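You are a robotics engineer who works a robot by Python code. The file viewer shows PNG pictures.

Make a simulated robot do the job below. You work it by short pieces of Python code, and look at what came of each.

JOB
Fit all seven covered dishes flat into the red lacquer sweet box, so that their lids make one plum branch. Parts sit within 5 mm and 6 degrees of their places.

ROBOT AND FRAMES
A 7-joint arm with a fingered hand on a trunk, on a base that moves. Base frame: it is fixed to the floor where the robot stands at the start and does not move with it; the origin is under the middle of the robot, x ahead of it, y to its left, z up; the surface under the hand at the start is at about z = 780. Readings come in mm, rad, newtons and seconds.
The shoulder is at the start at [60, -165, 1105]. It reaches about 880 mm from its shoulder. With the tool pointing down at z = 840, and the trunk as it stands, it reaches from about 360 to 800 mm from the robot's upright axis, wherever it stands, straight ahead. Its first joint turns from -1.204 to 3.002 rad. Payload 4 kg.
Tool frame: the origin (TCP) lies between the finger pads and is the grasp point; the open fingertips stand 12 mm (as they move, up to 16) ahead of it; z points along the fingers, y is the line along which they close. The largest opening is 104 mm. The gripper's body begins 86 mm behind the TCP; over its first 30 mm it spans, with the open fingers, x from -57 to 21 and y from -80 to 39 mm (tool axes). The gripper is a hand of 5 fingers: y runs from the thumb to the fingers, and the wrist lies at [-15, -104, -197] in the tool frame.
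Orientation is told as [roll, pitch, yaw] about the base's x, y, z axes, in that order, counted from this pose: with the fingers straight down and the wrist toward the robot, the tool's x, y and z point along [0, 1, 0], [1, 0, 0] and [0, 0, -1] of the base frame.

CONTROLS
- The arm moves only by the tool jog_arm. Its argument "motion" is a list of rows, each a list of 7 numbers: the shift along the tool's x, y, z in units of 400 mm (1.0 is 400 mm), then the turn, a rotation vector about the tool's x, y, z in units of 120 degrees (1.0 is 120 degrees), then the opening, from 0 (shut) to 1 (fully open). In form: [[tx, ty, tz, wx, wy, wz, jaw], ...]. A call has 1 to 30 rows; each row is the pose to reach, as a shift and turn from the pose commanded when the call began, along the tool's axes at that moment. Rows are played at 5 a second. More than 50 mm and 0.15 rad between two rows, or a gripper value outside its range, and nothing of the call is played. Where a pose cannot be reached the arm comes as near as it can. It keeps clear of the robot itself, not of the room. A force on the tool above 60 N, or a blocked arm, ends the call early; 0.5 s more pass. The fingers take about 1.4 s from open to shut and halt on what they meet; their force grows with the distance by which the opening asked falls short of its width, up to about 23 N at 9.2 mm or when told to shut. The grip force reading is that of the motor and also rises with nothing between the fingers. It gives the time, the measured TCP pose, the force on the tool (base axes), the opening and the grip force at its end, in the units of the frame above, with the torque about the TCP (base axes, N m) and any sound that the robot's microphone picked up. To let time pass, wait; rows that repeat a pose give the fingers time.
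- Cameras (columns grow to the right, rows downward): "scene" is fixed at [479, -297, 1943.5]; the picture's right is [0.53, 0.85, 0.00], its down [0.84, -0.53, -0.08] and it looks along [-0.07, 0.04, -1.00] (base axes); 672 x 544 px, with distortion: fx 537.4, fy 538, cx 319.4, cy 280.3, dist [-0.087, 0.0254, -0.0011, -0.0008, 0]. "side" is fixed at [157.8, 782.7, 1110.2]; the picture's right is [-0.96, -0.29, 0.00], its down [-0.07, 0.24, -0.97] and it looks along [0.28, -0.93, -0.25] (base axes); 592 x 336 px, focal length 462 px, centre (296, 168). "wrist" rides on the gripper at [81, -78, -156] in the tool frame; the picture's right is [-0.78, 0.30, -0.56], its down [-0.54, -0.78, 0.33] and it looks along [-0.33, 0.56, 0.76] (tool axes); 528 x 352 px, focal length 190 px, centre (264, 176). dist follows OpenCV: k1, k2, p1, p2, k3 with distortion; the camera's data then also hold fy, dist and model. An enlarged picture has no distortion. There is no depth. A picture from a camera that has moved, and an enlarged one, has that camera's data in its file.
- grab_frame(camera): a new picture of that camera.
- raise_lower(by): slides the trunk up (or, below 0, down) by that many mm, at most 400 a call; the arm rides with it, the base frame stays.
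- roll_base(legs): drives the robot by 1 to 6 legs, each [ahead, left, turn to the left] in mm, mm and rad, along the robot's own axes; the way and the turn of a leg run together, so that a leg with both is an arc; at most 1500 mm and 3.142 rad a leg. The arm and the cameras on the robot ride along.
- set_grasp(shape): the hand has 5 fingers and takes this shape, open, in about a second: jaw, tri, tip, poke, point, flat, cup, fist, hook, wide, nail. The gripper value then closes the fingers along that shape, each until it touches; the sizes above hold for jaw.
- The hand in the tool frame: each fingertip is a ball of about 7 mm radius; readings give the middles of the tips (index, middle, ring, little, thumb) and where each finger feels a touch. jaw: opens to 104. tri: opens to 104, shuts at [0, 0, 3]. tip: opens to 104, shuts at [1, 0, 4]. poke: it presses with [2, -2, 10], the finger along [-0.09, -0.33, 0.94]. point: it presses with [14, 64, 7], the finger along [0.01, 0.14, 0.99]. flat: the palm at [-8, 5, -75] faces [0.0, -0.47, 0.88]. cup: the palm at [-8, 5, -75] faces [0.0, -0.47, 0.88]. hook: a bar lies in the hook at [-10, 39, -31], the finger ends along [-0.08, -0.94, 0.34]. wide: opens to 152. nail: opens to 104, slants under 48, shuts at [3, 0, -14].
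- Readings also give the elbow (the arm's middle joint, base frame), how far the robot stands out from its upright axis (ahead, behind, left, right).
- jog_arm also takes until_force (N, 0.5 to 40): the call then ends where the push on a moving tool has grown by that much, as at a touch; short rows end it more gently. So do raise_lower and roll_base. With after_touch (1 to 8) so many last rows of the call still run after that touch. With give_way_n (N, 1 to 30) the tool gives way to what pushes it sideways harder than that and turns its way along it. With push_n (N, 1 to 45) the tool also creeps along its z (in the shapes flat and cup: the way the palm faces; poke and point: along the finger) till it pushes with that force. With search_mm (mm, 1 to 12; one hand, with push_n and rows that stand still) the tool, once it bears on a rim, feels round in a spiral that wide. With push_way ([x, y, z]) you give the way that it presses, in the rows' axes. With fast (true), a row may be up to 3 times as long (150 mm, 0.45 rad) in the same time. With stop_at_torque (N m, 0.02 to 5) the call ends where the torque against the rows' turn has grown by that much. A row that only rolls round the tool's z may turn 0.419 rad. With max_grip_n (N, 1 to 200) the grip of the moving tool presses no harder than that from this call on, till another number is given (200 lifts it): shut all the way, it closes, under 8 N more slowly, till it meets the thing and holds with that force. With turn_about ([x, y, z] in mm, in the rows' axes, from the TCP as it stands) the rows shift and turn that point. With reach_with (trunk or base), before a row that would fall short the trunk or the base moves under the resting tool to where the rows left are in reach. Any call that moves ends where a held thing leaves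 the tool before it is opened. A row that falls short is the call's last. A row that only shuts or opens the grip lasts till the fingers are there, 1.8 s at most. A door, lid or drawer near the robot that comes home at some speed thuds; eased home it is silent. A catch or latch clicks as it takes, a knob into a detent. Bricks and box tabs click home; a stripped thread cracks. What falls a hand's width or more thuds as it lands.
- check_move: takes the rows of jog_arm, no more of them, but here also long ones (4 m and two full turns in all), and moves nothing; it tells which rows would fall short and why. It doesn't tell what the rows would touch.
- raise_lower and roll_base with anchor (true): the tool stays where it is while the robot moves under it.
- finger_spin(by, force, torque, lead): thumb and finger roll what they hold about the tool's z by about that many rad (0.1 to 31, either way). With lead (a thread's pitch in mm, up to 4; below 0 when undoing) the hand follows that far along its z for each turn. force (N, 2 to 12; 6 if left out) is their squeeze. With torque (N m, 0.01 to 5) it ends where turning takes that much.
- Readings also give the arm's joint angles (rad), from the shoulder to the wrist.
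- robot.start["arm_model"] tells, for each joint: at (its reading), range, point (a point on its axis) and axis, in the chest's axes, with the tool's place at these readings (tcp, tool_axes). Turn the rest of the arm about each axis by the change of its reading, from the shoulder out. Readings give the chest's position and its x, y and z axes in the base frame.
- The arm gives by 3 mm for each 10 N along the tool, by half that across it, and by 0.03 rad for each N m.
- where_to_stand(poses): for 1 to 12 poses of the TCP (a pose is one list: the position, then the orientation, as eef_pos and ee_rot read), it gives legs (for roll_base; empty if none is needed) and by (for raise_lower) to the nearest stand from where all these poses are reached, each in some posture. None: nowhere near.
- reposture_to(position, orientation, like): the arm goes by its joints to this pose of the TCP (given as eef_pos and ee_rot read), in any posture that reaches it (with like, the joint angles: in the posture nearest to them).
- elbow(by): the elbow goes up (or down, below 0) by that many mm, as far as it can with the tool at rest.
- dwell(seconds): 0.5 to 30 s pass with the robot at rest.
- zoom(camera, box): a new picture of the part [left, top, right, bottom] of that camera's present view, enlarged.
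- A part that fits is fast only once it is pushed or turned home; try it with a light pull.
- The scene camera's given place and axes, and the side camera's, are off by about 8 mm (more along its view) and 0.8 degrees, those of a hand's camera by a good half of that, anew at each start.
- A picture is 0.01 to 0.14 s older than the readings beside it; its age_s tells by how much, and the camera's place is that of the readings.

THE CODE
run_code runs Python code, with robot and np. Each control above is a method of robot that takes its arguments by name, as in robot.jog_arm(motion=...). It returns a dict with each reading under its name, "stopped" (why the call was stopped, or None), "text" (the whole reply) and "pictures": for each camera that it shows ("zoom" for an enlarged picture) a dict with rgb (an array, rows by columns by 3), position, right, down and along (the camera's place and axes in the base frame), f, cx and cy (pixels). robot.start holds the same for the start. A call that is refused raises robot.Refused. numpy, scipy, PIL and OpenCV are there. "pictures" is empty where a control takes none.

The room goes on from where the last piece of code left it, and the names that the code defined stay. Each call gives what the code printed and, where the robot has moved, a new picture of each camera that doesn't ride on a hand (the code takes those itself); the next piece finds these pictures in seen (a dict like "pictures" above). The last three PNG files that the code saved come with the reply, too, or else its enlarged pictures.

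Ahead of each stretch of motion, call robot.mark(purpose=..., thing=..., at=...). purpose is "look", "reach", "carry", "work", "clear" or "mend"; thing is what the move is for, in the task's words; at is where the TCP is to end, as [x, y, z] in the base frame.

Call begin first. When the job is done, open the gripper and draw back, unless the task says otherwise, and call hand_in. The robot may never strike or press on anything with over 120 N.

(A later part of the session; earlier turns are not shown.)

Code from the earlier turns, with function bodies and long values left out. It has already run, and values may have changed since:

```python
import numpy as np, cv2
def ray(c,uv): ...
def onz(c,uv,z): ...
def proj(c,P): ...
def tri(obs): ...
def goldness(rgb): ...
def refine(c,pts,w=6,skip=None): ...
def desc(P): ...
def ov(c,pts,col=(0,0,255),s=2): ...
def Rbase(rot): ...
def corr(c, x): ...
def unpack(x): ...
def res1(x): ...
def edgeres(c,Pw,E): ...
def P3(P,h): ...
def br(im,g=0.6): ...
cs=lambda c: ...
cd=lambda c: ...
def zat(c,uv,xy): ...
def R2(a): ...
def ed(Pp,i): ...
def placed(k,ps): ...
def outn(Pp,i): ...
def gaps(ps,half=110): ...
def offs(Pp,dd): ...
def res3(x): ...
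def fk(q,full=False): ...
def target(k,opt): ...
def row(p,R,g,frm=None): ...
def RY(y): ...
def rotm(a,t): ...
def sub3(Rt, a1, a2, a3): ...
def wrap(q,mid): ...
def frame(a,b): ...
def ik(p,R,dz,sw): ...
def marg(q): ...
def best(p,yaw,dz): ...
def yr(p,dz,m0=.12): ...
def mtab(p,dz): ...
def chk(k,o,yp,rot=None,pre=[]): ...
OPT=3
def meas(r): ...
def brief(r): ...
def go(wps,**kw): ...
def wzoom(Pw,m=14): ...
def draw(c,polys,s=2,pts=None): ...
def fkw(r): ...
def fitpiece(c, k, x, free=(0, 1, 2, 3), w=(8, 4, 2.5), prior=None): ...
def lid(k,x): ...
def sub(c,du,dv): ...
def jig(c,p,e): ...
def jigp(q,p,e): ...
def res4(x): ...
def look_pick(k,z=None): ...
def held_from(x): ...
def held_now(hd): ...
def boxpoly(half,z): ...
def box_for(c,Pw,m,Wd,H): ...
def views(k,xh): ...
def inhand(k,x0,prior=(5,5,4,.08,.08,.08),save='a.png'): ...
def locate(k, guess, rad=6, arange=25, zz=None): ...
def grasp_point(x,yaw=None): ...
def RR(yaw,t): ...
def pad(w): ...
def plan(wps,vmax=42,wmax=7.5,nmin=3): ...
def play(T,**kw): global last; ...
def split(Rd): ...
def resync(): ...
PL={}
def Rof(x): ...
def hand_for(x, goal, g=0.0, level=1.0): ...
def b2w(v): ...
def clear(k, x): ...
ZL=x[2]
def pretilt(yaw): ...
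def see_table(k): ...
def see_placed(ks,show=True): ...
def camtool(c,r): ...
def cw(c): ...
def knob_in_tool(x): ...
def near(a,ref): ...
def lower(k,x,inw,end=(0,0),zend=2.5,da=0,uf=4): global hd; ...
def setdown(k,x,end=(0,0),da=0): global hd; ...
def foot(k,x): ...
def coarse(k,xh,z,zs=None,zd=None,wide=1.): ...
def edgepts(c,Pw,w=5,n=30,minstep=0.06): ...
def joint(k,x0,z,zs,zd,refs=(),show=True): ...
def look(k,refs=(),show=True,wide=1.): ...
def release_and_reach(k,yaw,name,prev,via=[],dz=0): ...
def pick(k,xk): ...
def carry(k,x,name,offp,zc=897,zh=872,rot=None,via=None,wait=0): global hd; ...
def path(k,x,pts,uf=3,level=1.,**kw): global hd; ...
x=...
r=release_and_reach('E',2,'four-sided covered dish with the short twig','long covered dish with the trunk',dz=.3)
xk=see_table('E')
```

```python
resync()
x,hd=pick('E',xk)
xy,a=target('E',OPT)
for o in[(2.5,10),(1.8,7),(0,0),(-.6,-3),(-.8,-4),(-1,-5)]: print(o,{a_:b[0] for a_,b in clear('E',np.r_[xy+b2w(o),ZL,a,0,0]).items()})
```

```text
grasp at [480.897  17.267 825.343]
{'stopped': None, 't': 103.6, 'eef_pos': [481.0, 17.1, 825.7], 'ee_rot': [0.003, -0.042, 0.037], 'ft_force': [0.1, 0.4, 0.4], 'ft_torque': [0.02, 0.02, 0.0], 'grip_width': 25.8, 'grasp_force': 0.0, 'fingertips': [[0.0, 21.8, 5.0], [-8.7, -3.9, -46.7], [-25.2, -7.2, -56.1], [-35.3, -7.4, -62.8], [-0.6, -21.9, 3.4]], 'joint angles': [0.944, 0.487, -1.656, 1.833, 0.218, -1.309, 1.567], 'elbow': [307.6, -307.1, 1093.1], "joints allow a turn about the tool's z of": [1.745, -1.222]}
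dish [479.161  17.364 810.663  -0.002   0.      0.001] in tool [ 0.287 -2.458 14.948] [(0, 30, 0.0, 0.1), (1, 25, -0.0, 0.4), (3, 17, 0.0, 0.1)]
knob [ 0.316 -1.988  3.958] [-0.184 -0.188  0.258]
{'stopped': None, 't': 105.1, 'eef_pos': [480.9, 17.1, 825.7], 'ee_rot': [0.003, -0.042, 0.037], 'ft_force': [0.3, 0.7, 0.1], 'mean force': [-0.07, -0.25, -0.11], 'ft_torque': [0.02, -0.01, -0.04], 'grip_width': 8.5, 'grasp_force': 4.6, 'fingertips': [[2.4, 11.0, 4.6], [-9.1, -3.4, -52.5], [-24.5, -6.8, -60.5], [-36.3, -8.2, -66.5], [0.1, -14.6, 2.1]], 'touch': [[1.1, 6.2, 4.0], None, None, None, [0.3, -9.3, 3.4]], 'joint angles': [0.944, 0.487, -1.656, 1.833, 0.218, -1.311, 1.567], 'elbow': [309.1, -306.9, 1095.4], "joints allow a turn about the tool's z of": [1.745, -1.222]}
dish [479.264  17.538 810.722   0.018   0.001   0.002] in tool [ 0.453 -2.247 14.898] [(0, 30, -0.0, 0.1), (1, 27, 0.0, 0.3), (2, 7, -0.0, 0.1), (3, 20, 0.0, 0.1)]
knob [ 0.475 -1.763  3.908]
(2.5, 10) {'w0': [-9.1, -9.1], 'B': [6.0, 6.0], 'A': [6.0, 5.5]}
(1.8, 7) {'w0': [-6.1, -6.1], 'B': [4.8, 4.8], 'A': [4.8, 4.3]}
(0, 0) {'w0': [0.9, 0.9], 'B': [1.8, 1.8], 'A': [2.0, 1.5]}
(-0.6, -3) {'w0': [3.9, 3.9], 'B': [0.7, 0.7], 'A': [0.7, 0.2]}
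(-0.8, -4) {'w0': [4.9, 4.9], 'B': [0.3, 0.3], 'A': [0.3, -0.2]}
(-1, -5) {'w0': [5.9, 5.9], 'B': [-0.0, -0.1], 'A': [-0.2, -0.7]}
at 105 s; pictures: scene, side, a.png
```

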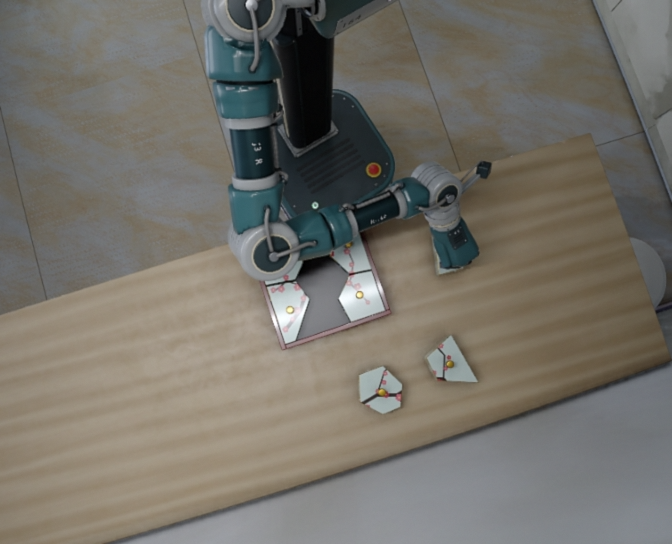

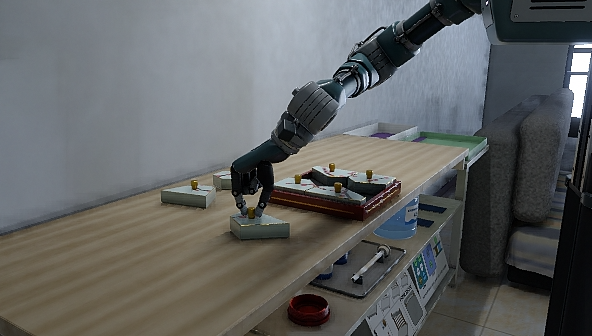

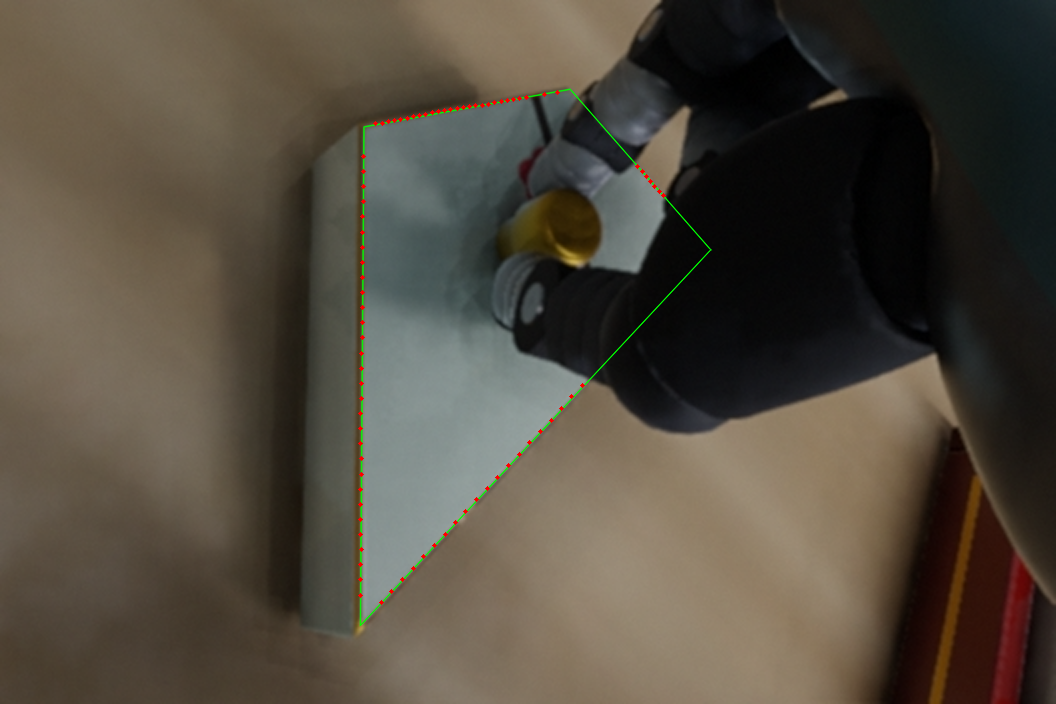

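```python
r=carry('E',x,'four-sided covered dish with the short twig, into the slot at the far wall of the sweet box',(2.2,9),wait=2,zc=905,zh=875)
if r: x=look('E',refs=['A','B']);print(foot('E',x))
```

```text
25 every row is in reach
{'stopped': None, 't': 110.3, 'eef_pos': [458.5, -284.0, 875.1], 'ee_rot': [0.005, -0.041, 1.838], 'ft_force': [-0.5, 0.4, -2.1], 'ft_torque': [-0.02, -0.01, -0.02], 'grip_width': 8.0, 'grasp_force': 10.3, 'fingertips': [[1.4, 10.1, 4.2], [-8.8, -1.6, -59.5], [-25.0, -5.1, -64.9], [-37.0, -5.3, -70.9], [0.1, -14.6, 2.1]], 'touch': [[0.6, 5.9, 4.4], None, None, None, [-0.2, -8.8, 4.0]], 'joint angles': [1.3, 1.082, -1.813, 1.384, 2.285, -1.157, -1.855], 'elbow': [228.6, -455.5, 1222.2], "joints allow a turn about the tool's z of": [1.047, -1.745]}
wrist [(0, 30, 0.1), (1, 19, -0.2), (3, 19, 0.2)]
scene [(1, 13, 0.3)]
side [(0, 25, -0.1), (1, 26, -0.2), (2, 30, 0.1)]
ref A [(0, 29, -0.1), (1, 21, 0.1), (2, 9, 0.2), (3, 30, 0.3), (4, 30, 0.0)]
ref B [(0, 13, 0.0), (3, 22, 0.5), (4, 23, 0.0)]
coarse [ 458.474 -286.17   860.878    1.822   -0.003    0.005] 
joint [ 458.462 -285.883  860.694    1.825   -0.003    0.013] 
jig [-0.032 -0.581  1.392  0.003 -0.003 -0.001] in tool [ 0.462 -2.395 14.322]
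turned in the pinch 0.3 off [ 7.481 -4.351] 0.13 {'w0': [[-7.3, -7.5], [-7.0, -7.2]], 'B': [[5.8, 5.6], [5.9, 5.7]], 'A': [[5.1, 4.4], [4.8, 4.1]]}
[[ 85.966 117.16  832.222]
 [ 33.422  45.788 832.787]
 [-19.507  63.278 832.251]
 [-29.152 116.956 831.528]]
at 110 s; pictures: scene, side, a.png, b.png
```

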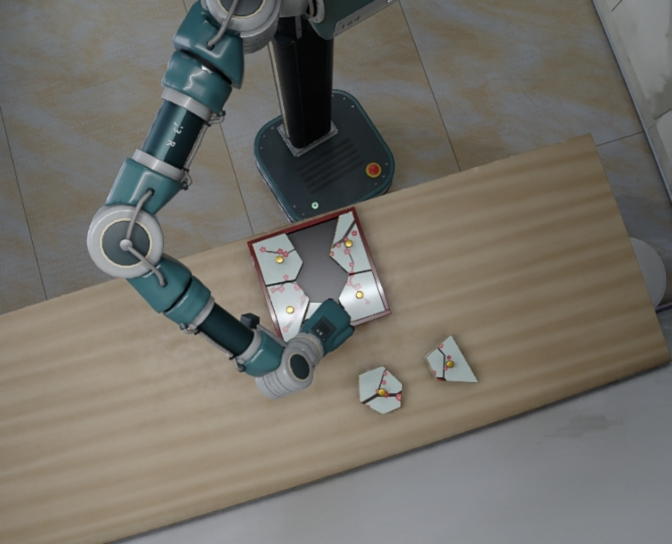

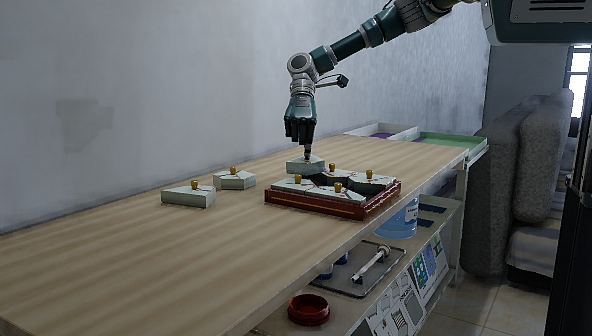

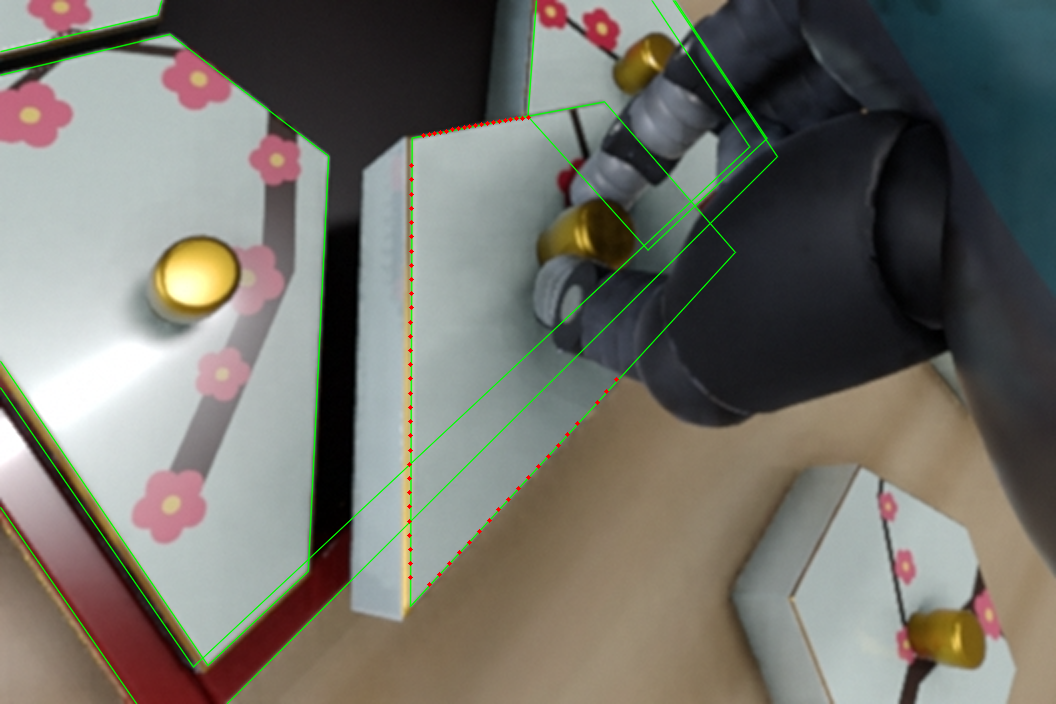

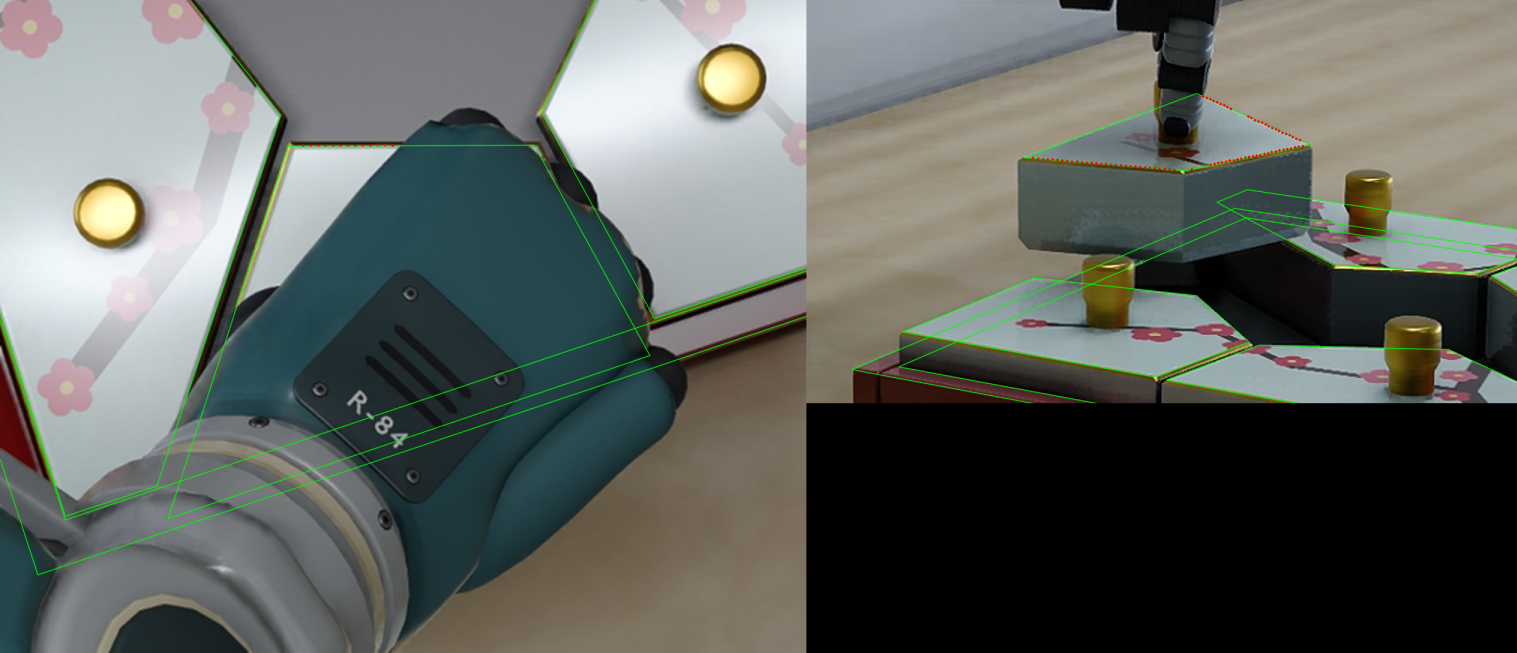

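```python
r=path('E',x,[(1.9,8.2,859),(1.9,8.2,854),(1.9,8.2,849),(1.4,6,846.3),(.4,2,845.3),(-.4,-1.6,845),(-.65,-2.6,845),(-.65,-2.6,845)],uf=2.5)
if r: x=look('E',refs=['A','B']);print(foot('E',x))
```

```text
every row is in reach
{'stopped': None, 't': 112.4, 'eef_pos': [449.4, -279.1, 860.3], 'ee_rot': [-0.009, -0.04, 1.84], 'ft_force': [0.4, -1.0, -1.1], 'ft_torque': [-0.03, 0.01, 0.01], 'grip_width': 8.0, 'grasp_force': 10.0, 'fingertips': [[1.4, 10.1, 4.2], [-8.8, -1.6, -59.5], [-25.0, -5.1, -64.9], [-37.0, -5.3, -70.9], [0.1, -14.6, 2.1]], 'touch': [[0.9, 6.0, 4.2], None, None, None, [-0.1, -10.5, 3.1]], 'joint angles': [1.258, 1.091, -1.806, 1.414, 2.274, -1.105, -1.866], 'elbow': [223.7, -457.2, 1218.4], "joints allow a turn about the tool's z of": [1.047, -1.745]}
wrist [(0, 30, 1.1), (1, 25, 0.4), (3, 20, 0.5)]
scene [(0, 11, -0.8), (1, 6, 0.0)]
side [(0, 19, 0.4), (1, 25, 0.2), (2, 29, -0.1)]
ref A [(0, 27, -0.4), (1, 21, -0.1), (2, 9, 0.4), (3, 30, -0.0), (4, 30, 0.5)]
ref B [(0, 9, -0.0), (3, 18, 0.2), (4, 23, -0.1)]
coarse [ 449.663 -280.374  844.575    1.823   -0.006    0.007] 
joint [ 449.254 -279.611  844.592    1.815   -0.005   -0.   ] 
jig [-0.698  0.643 -0.337  0.003  0.006 -0.002] in tool [ 0.418 -1.082 15.674]
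turned in the pinch -0.7 off [-1.727  1.921] -0.48 {'w0': [[2.6, 3.6], [2.6, 3.6]], 'B': [[-0.1, 0.3], [-0.0, 0.4]], 'A': [[1.4, 1.6], [1.3, 1.5]]}
[[ 82.259 106.434 816.475]
 [ 28.964  35.62  816.102]
 [-23.777  53.674 815.876]
 [-32.855 107.455 815.919]]
at 112 s; pictures: scene, side, a.png, b.png
```

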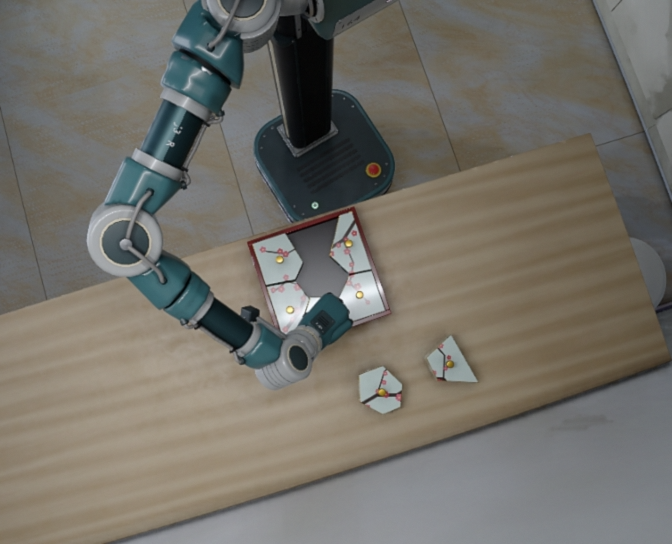

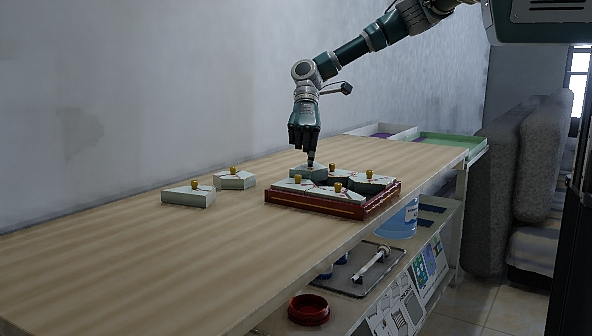

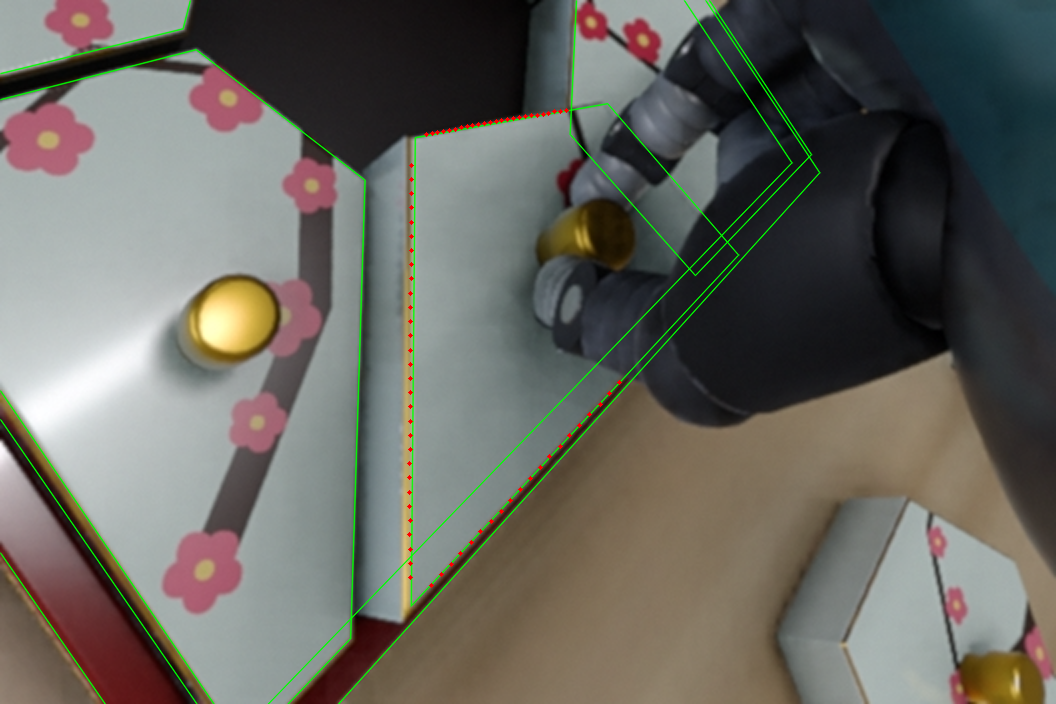

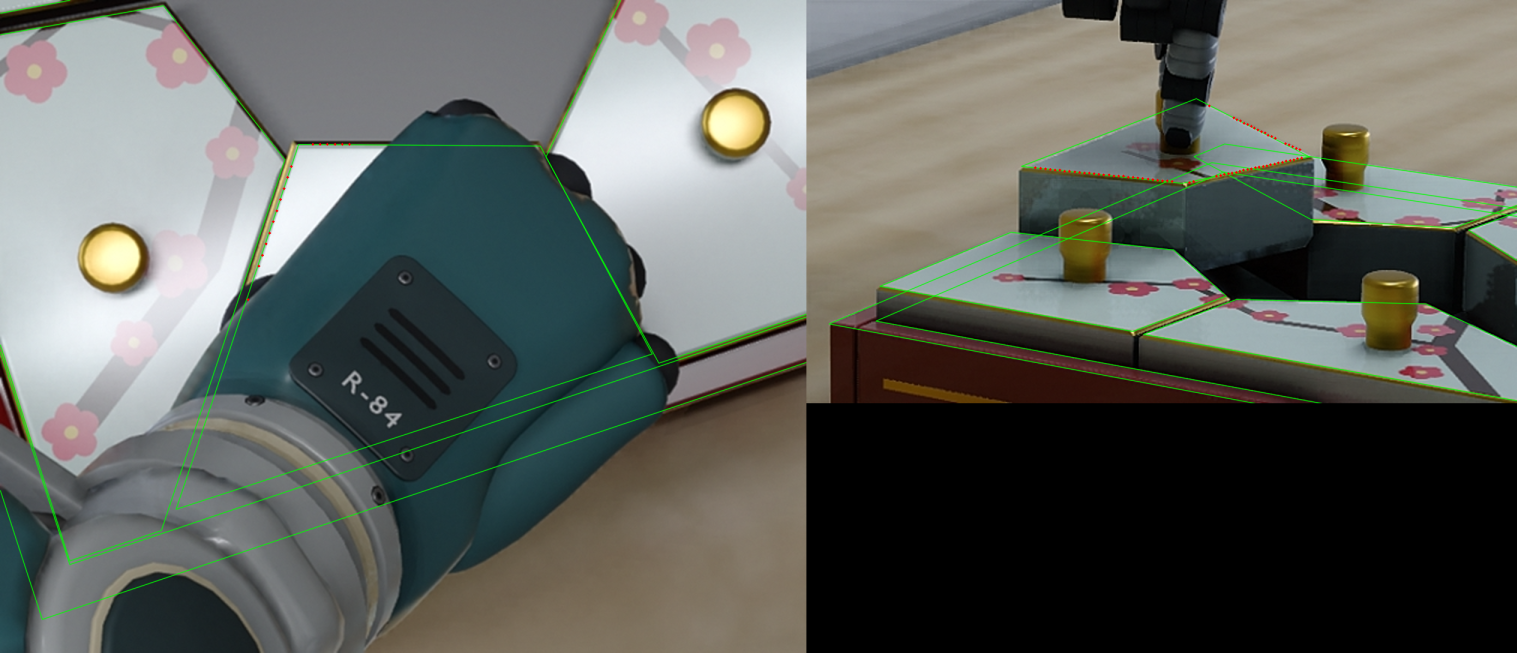

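```python
r=path('E',x,[(-.8,-2.3,844),(-.8,-2.3,841.5),(-.8,-2.3,838.5),(-.6,-1.9,834.5),(-.3,-1,830),(0,-.3,827),(0,0,826),(0,0,826)],uf=2.5)
if r: x=look('E',refs=['A','B']);print(foot('E',x))
```

```text
every row is in reach
{'stopped': None, 't': 114.2, 'eef_pos': [451.0, -279.1, 841.0], 'ee_rot': [-0.015, -0.046, 1.847], 'ft_force': [0.3, -0.3, -2.0], 'ft_torque': [0.01, -0.02, -0.02], 'grip_width': 7.8, 'grasp_force': 10.5, 'fingertips': [[0.7, 9.8, 4.8], [-8.8, -1.6, -59.5], [-25.0, -5.1, -64.9], [-37.0, -5.3, -70.9], [0.1, -14.6, 2.1]], 'touch': [[0.7, 5.4, 4.3], None, None, None, [0.5, -9.5, 3.2]], 'joint angles': [1.218, 1.056, -1.813, 1.349, 2.304, -1.093, -1.932], 'elbow': [233.3, -451.4, 1210.1], "joints allow a turn about the tool's z of": [1.047, -1.745]}
wrist [(0, 27, 0.0), (3, 19, 0.2)]
scene [(1, 6, 0.1)]
side [(1, 26, 0.1), (2, 18, -0.1), (3, 6, -0.1)]
ref A [(0, 30, -0.1), (1, 22, -0.0), (2, 9, 0.3), (3, 30, 0.1), (4, 30, 0.1)]
ref B [(0, 8, 0.1), (3, 22, 0.5), (4, 23, -0.1)]
coarse [ 450.891 -281.37   825.38     1.843    0.001   -0.003] 
joint [ 450.747 -281.64   825.386    1.844   -0.003   -0.001] 
jig [-0.921 -0.841  0.802  0.005  0.001 -0.002] in tool [ 1.168 -3.09  15.472]
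turned in the pinch 1.3 off [-0.234 -0.107] 1.21 {'w0': [[2.0, -0.3], [2.0, -0.3]], 'B': [[2.3, 1.1], [2.3, 1.2]], 'A': [[3.2, 0.8], [3.1, 0.8]]}
[[ 82.886 110.371 797.103]
 [ 31.702  38.016 796.847]
 [-21.549  54.508 796.758]
 [-32.209 107.998 796.838]]
at 114 s; pictures: scene, side, a.png, b.png
```

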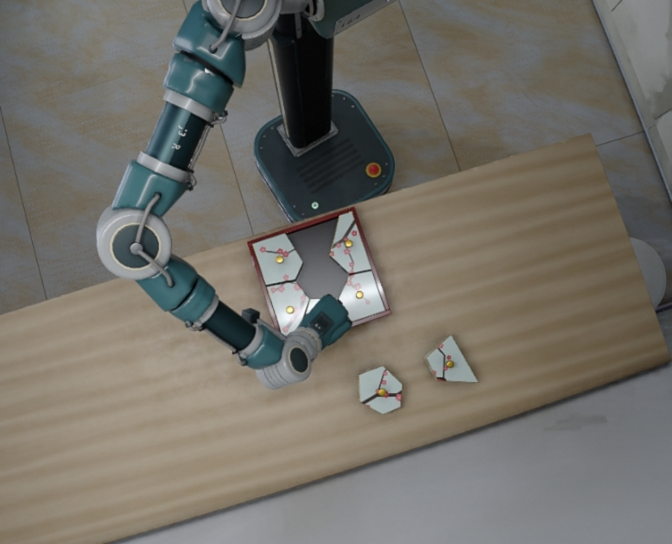

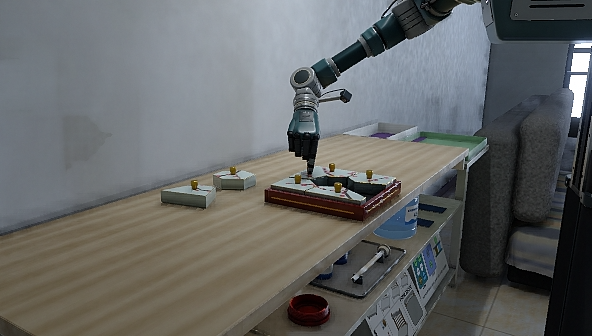

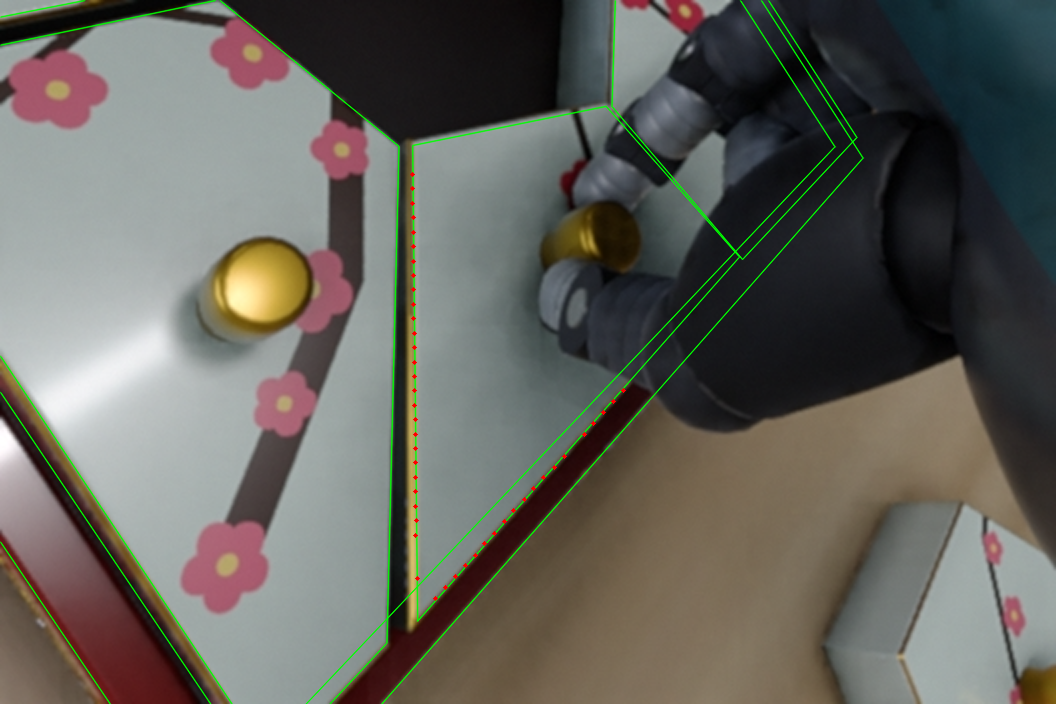

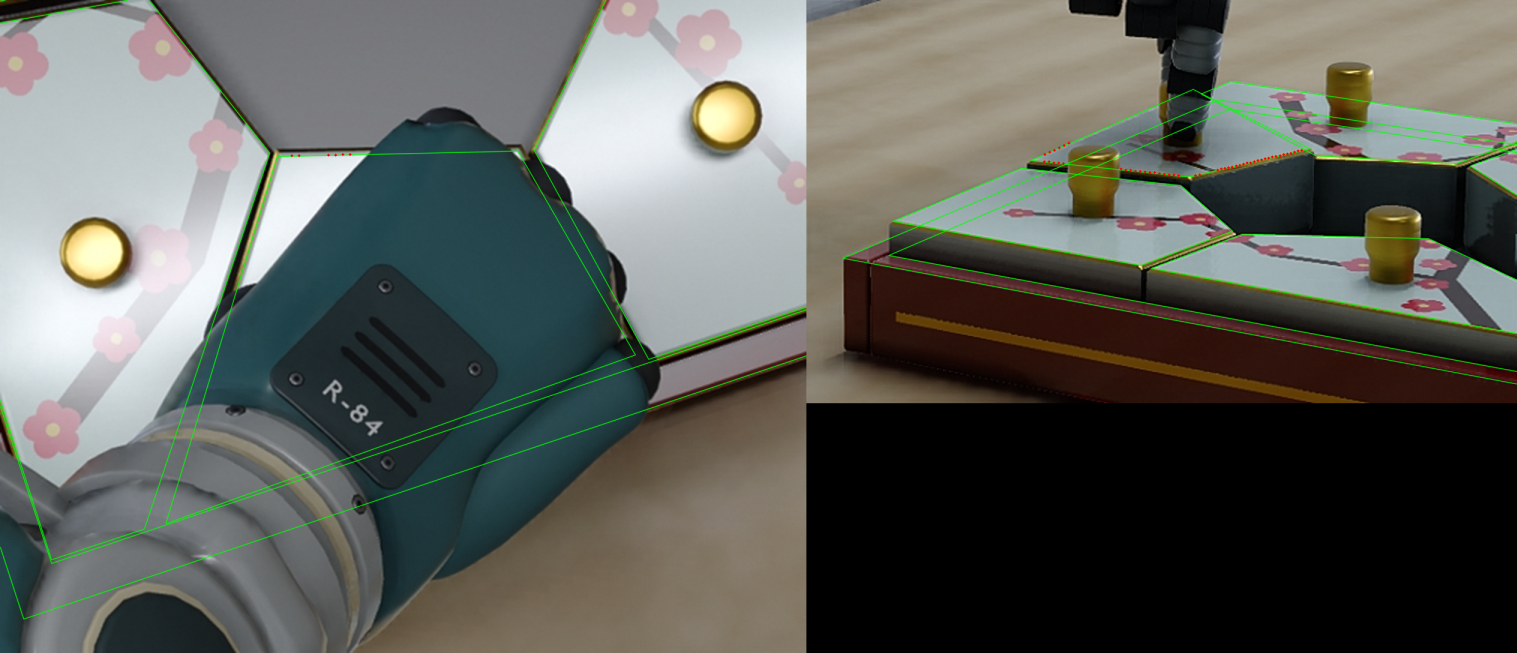

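```python
r=path('E',x,[(0,.5,825.3),(0,.8,824.9),(0,.8,ZL+.6),(0,.8,ZL-.9)],uf=3.5,level=.7)
if r: x=look('E',refs=['A','B']);print(foot('E',x))
```

```text
every row is in reach
{'stopped': None, 't': 115.3, 'eef_pos': [450.8, -280.4, 838.5], 'ee_rot': [-0.012, -0.053, 1.83], 'ft_force': [-0.7, -0.2, 0.0], 'ft_torque': [-0.01, -0.01, -0.01], 'grip_width': 8.1, 'grasp_force': 10.7, 'fingertips': [[0.7, 9.8, 4.8], [-8.8, -1.6, -59.5], [-25.0, -5.1, -64.9], [-37.0, -5.3, -70.9], [0.8, -14.3, 2.3]], 'touch': [[0.5, 6.8, 4.4], None, None, None, [0.5, -8.5, 3.4]], 'joint angles': [1.206, 1.054, -1.808, 1.34, 2.311, -1.084, -1.93], 'elbow': [231.5, -451.8, 1210.6], "joints allow a turn about the tool's z of": [1.047, -1.745]}
wrist [(0, 30, 0.9), (1, 29, 0.5), (2, 10, -0.1), (3, 19, 0.9)]
scene [(0, 8, -0.5), (1, 12, 0.2)]
side [(0, 26, 0.1), (1, 26, 0.0), (2, 18, 0.0)]
ref A [(0, 30, -0.4), (1, 22, -0.1), (2, 9, 0.4), (3, 30, 0.4), (4, 30, 0.2)]
ref B [(0, 10, 0.3), (2, 11, 0.4), (3, 22, 0.4), (4, 23, 0.1)]
coarse [ 451.084 -282.272  823.21     1.837    0.001   -0.008] 
joint [ 451.506 -281.533  823.316    1.827    0.       0.003] 
jig [ 0.46   0.177  0.265  0.001 -0.001 -0.002] in tool [-0.211 -2.079 15.098]
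turned in the pinch 0.0 off [ 0.524 -0.001] 0.26 {'w0': [[0.6, 0.1], [0.6, 0.2]], 'B': [[1.9, 1.6], [1.9, 1.6]], 'A': [[2.7, 1.8], [2.7, 1.8]]}
[[ 83.092 109.824 794.763]
 [ 30.713  38.328 794.935]
 [-22.257  55.7   794.86 ]
 [-32.027 109.36  794.707]]
at 115 s; pictures: scene, side, a.png, b.png
```

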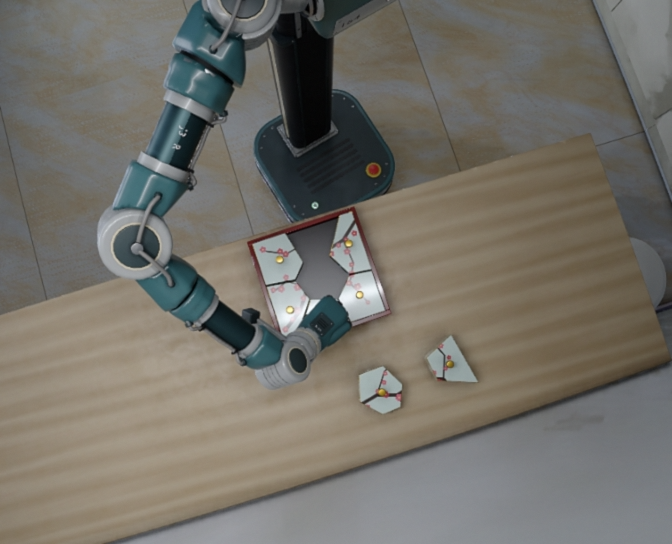

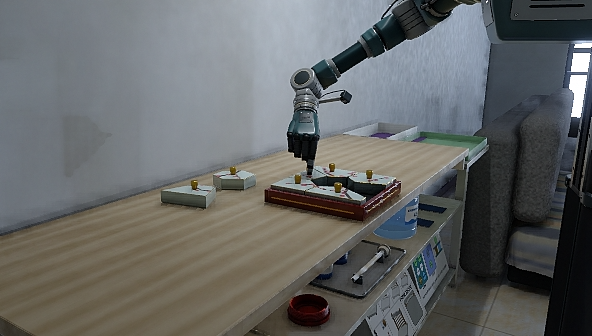

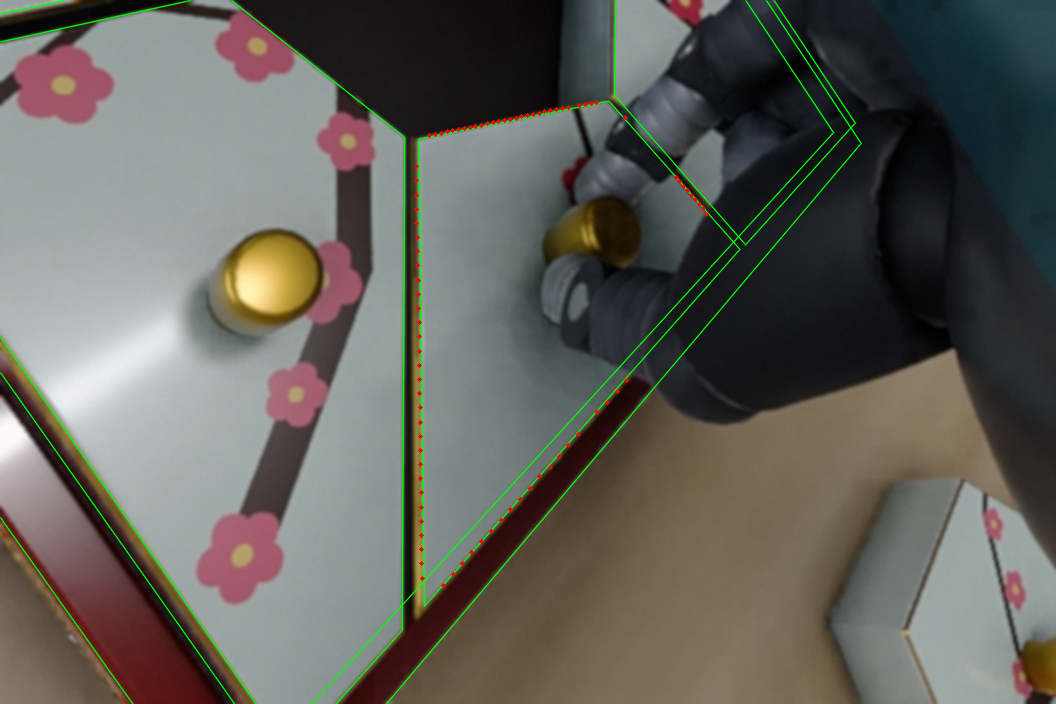

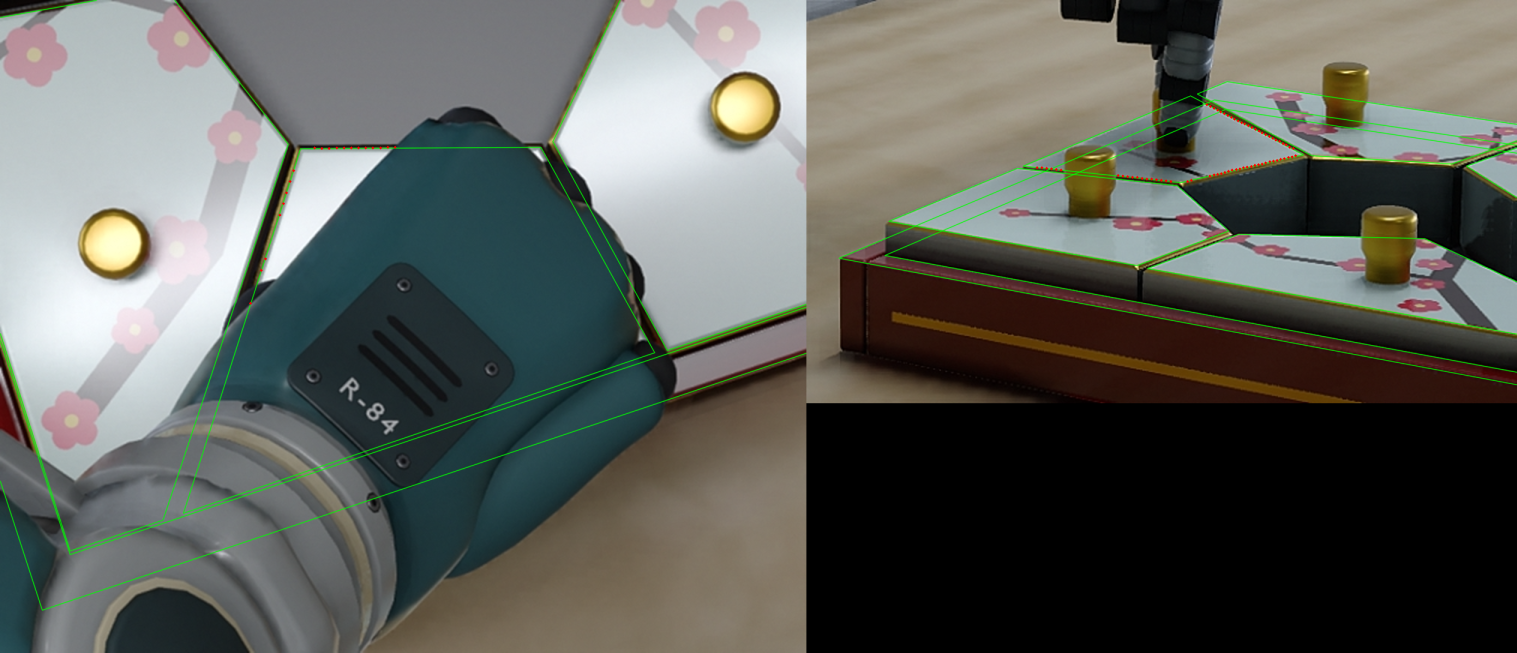

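```python
PL['E']=x.copy();PL['E'][2]=ZL;PL['E'][4:]=0
resync()
for yy in(35,50): print(yy,chk('D',OPT,yy))
r=release_and_reach('D',48,'four-sided covered dish with the fork','four-sided covered dish with the short twig',dz=.3)
xk=see_table('D');see_placed(['A','B','F','G','E'])
```

```text
35 every row is in reach
50 every row is in reach
{'stopped': None, 't': 117.0, 'eef_pos': [451.0, -280.8, 838.0], 'ee_rot': [-0.013, -0.048, 1.829], 'ft_force': [-0.2, -0.3, 0.9], 'ft_torque': [0.03, -0.03, 0.0], 'grip_width': 28.9, 'grasp_force': 0.1, 'fingertips': [[0.8, 23.3, 4.6], [-8.4, -4.1, -48.0], [-25.0, -7.2, -56.3], [-36.6, -7.0, -63.2], [-0.2, -23.3, 2.5]], 'joint angles': [1.206, 1.052, -1.808, 1.339, 2.311, -1.084, -1.93], 'elbow': [230.9, -449.0, 1208.9], "joints allow a turn about the tool's z of": [1.047, -1.745]}
12 every row is in reach
{'stopped': None, 't': 119.8, 'eef_pos': [677.2, -115.3, 845.9], 'ee_rot': [0.001, -0.026, 0.835], 'ft_force': [0.0, 1.0, -0.4], 'ft_torque': [0.0, -0.01, 0.0], 'grip_width': 34.1, 'grasp_force': 0.1, 'fingertips': [[-0.2, 25.9, 4.5], [-8.4, -4.1, -48.0], [-25.0, -7.2, -56.3], [-36.0, -7.8, -62.1], [-0.1, -27.9, 2.5]], 'joint angles': [1.358, 0.51, -1.99, 0.99, 2.225, -0.442, -0.757], 'elbow': [357.4, -314.6, 1204.6], "joints allow a turn about the tool's z of": [0.175, -0.524]}
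dish [ 675.041 -114.57   810.315    0.      -0.      -0.001] in tool [ 2.055 -1.832 35.552] [(0, 26, -0.1, 0.2), (1, 20, 0.1, 0.2), (2, 18, -0.1, 0.1), (3, 23, 0.1, 0.1)]
A [ 406.843 -334.885  822.99     1.234   -0.       0.   ] off [ 0.8 -0.2] -0.4 edges 3 4
B [ 455.456 -197.88   823.025   -0.645   -0.       0.   ] off [ 0.7 -0.4] -0.1 edges 4 5
F [ 307.913 -303.658  821.782    0.795   -0.007   -0.001] off [-0.4 -4.4] -0.6 edges 0 5
G [ 354.203 -160.656  823.185   -2.355   -0.002    0.003] off [0.3 0.8] 0.0 edges 5 5
E [ 451.422 -282.017  822.917    1.831   -0.001   -0.003] off [ 0.4 -0.5] 0.5 edges 1 4
  A {'w0': [0.1, 0.2], 'w1': [0.4, 1.1], 'E': [1.2, 2.6], 'F': [1.8, 1.7]}
  B {'w0': [-0.2, 0.2], 'w3': [0.9, 1.0], 'E': [1.9, 2.4], 'G': [3.1, 2.8]}
  F {'w1': [-4.0, -3.1], 'w2': [0.9, 1.8], 'A': [1.7, 1.8]}
  G {'w2': [1.0, 0.9], 'w3': [0.1, -0.0], 'B': [2.8, 3.1]}
  E {'w0': [0.7, -0.2], 'B': [2.4, 1.9], 'A': [2.6, 1.2]}
at 120 s; pictures: scene, side, a.png, b.png
```

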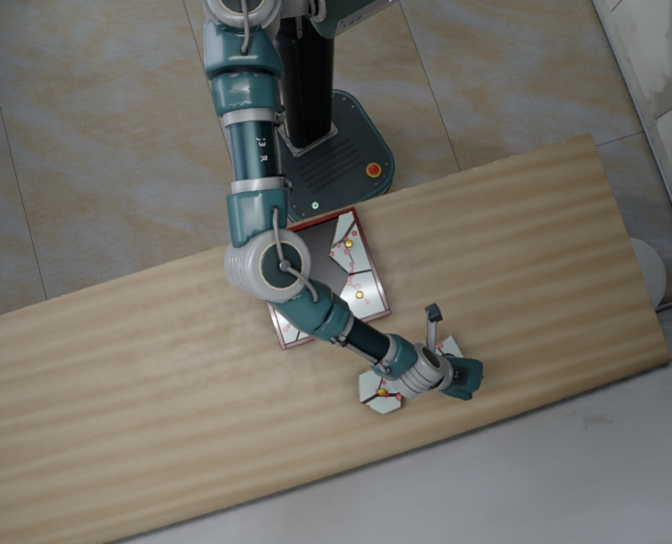

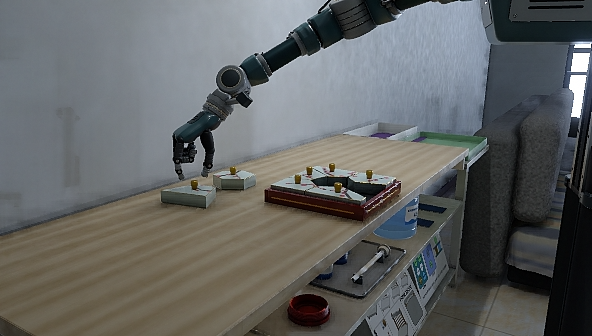

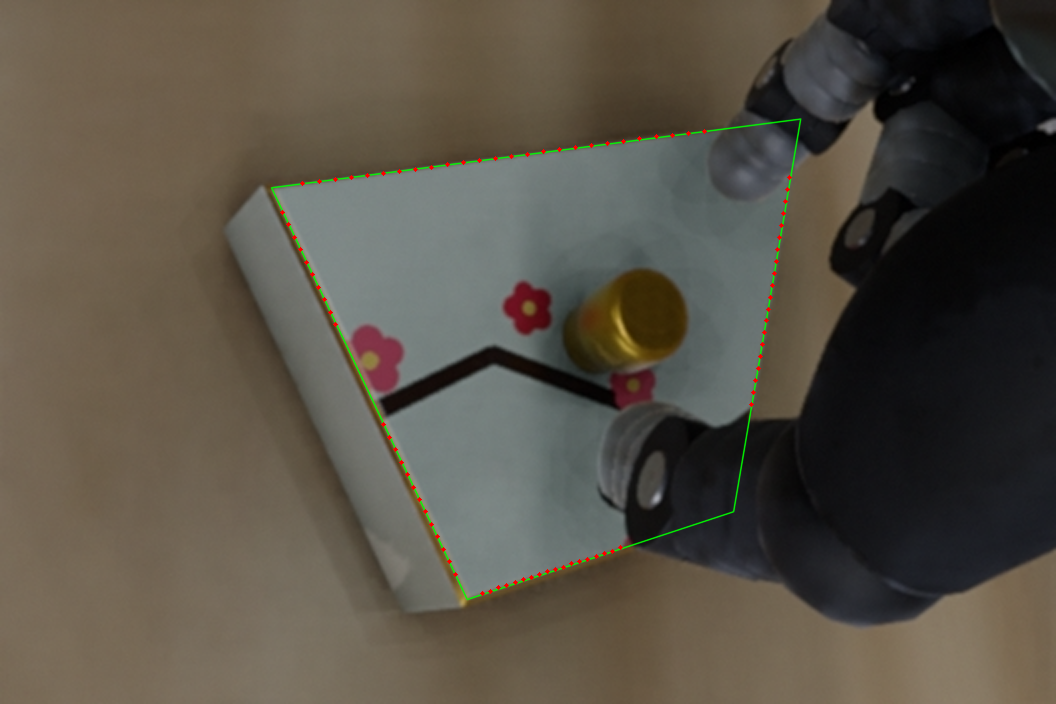

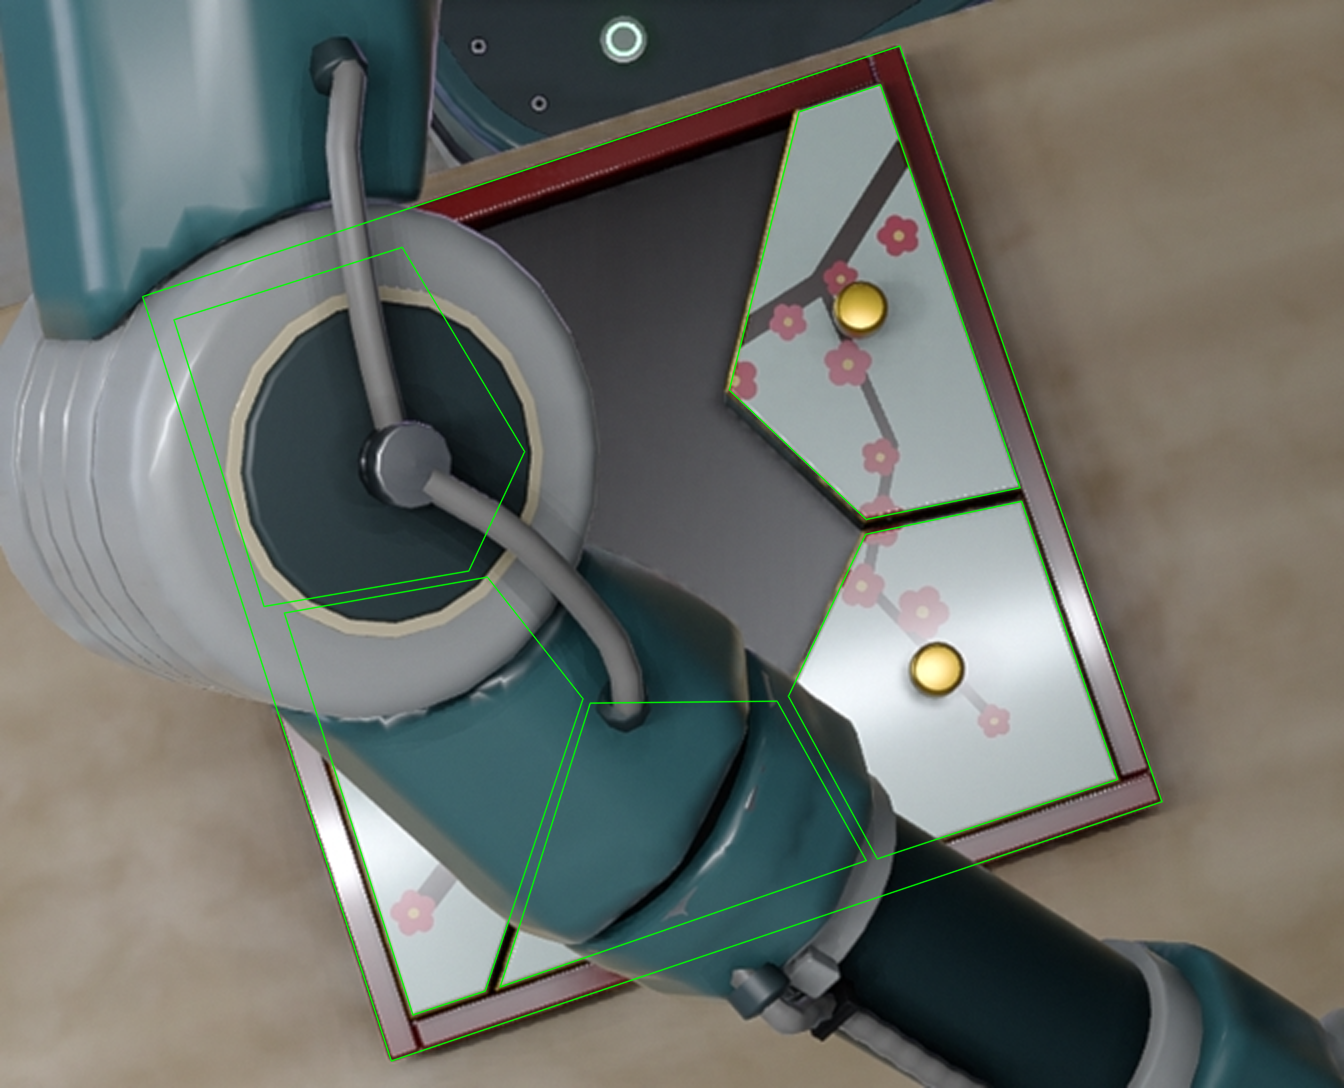

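```python
PL['F']=np.array([307.3,-299.3,823.0,.806,0,0])
resync()
x,hd=pick('D',xk)
xy,a=target('D',OPT)
for o in[(-2,-9),(-1.5,-7),(0,0),(.3,3),(.6,4),(.8,5)]: print(o,{a_:b[0] for a_,b in clear('D',np.r_[xy+b2w(o),ZL,a,0,0]).items()})
```

```text
grasp at [ 676.62  -113.571  825.215]
{'stopped': None, 't': 121.0, 'eef_pos': [677.2, -113.8, 825.6], 'ee_rot': [-0.005, -0.036, 0.833], 'ft_force': [0.8, 0.1, -0.4], 'ft_torque': [0.02, -0.01, -0.02], 'grip_width': 29.1, 'grasp_force': 0.0, 'fingertips': [[-0.6, 22.1, 3.3], [-8.4, -4.1, -48.0], [-25.0, -7.2, -56.3], [-36.0, -7.8, -62.1], [-0.5, -21.8, 3.2]], 'joint angles': [1.297, 0.492, -1.946, 0.942, 2.225, -0.429, -0.806], 'elbow': [356.8, -310.7, 1186.8], "joints allow a turn about the tool's z of": [0.175, -0.524]}
dish [ 675.396 -114.818  809.332   -0.002   -0.      -0.001] in tool [ 0.731 -2.551 16.183] [(0, 24, -0.0, 0.2), (2, 18, -0.0, 0.1), (3, 24, 0.0, 0.1)]
knob [ 0.686 -2.158  5.19 ] [ 0.186 -0.358  1.49 ]
{'stopped': None, 't': 122.9, 'eef_pos': [675.9, -113.6, 824.9], 'ee_rot': [-0.005, -0.036, 0.833], 'ft_force': [-0.6, 0.7, -0.5], 'ft_torque': [0.06, 0.03, -0.01], 'grip_width': 12.5, 'grasp_force': 10.8, 'fingertips': [[0.2, 12.0, 4.5], [-7.8, -4.5, -54.0], [-24.8, -7.3, -61.9], [-35.6, -7.7, -68.9], [0.0, -14.2, 2.8]], 'touch': [[1.4, 6.9, 4.5], None, None, None, [0.2, -8.5, 2.4]], 'joint angles': [1.292, 0.49, -1.941, 0.937, 2.225, -0.429, -0.813], 'elbow': [354.3, -309.3, 1184.3], "joints allow a turn about the tool's z of": [0.175, -0.524]}
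dish [ 675.068 -113.653  810.386    0.028   -0.      -0.001] in tool [ 0.652 -1.121 14.48 ] [(0, 25, 0.0, 0.1), (2, 19, 0.0, 0.1), (3, 24, -0.0, 0.1)]
knob [ 0.607 -0.727  3.487]
(-2, -9) {'w2': [-8.2, -8.2], 'F': [6.2, 6.1], 'G': [6.0, 6.0]}
(-1.5, -7) {'w2': [-6.2, -6.2], 'F': [5.3, 5.2], 'G': [5.3, 5.4]}
(0, 0) {'w2': [0.8, 0.8], 'F': [2.2, 2.1], 'G': [2.8, 2.9]}
(0.3, 3) {'w2': [3.8, 3.8], 'F': [1.3, 1.2], 'G': [1.5, 1.5]}
(0.6, 4) {'w2': [4.8, 4.8], 'F': [0.7, 0.7], 'G': [1.2, 1.2]}
(0.8, 5) {'w2': [5.8, 5.8], 'F': [0.3, 0.2], 'G': [0.8, 0.9]}
at 123 s; pictures: scene, side, a.png
```

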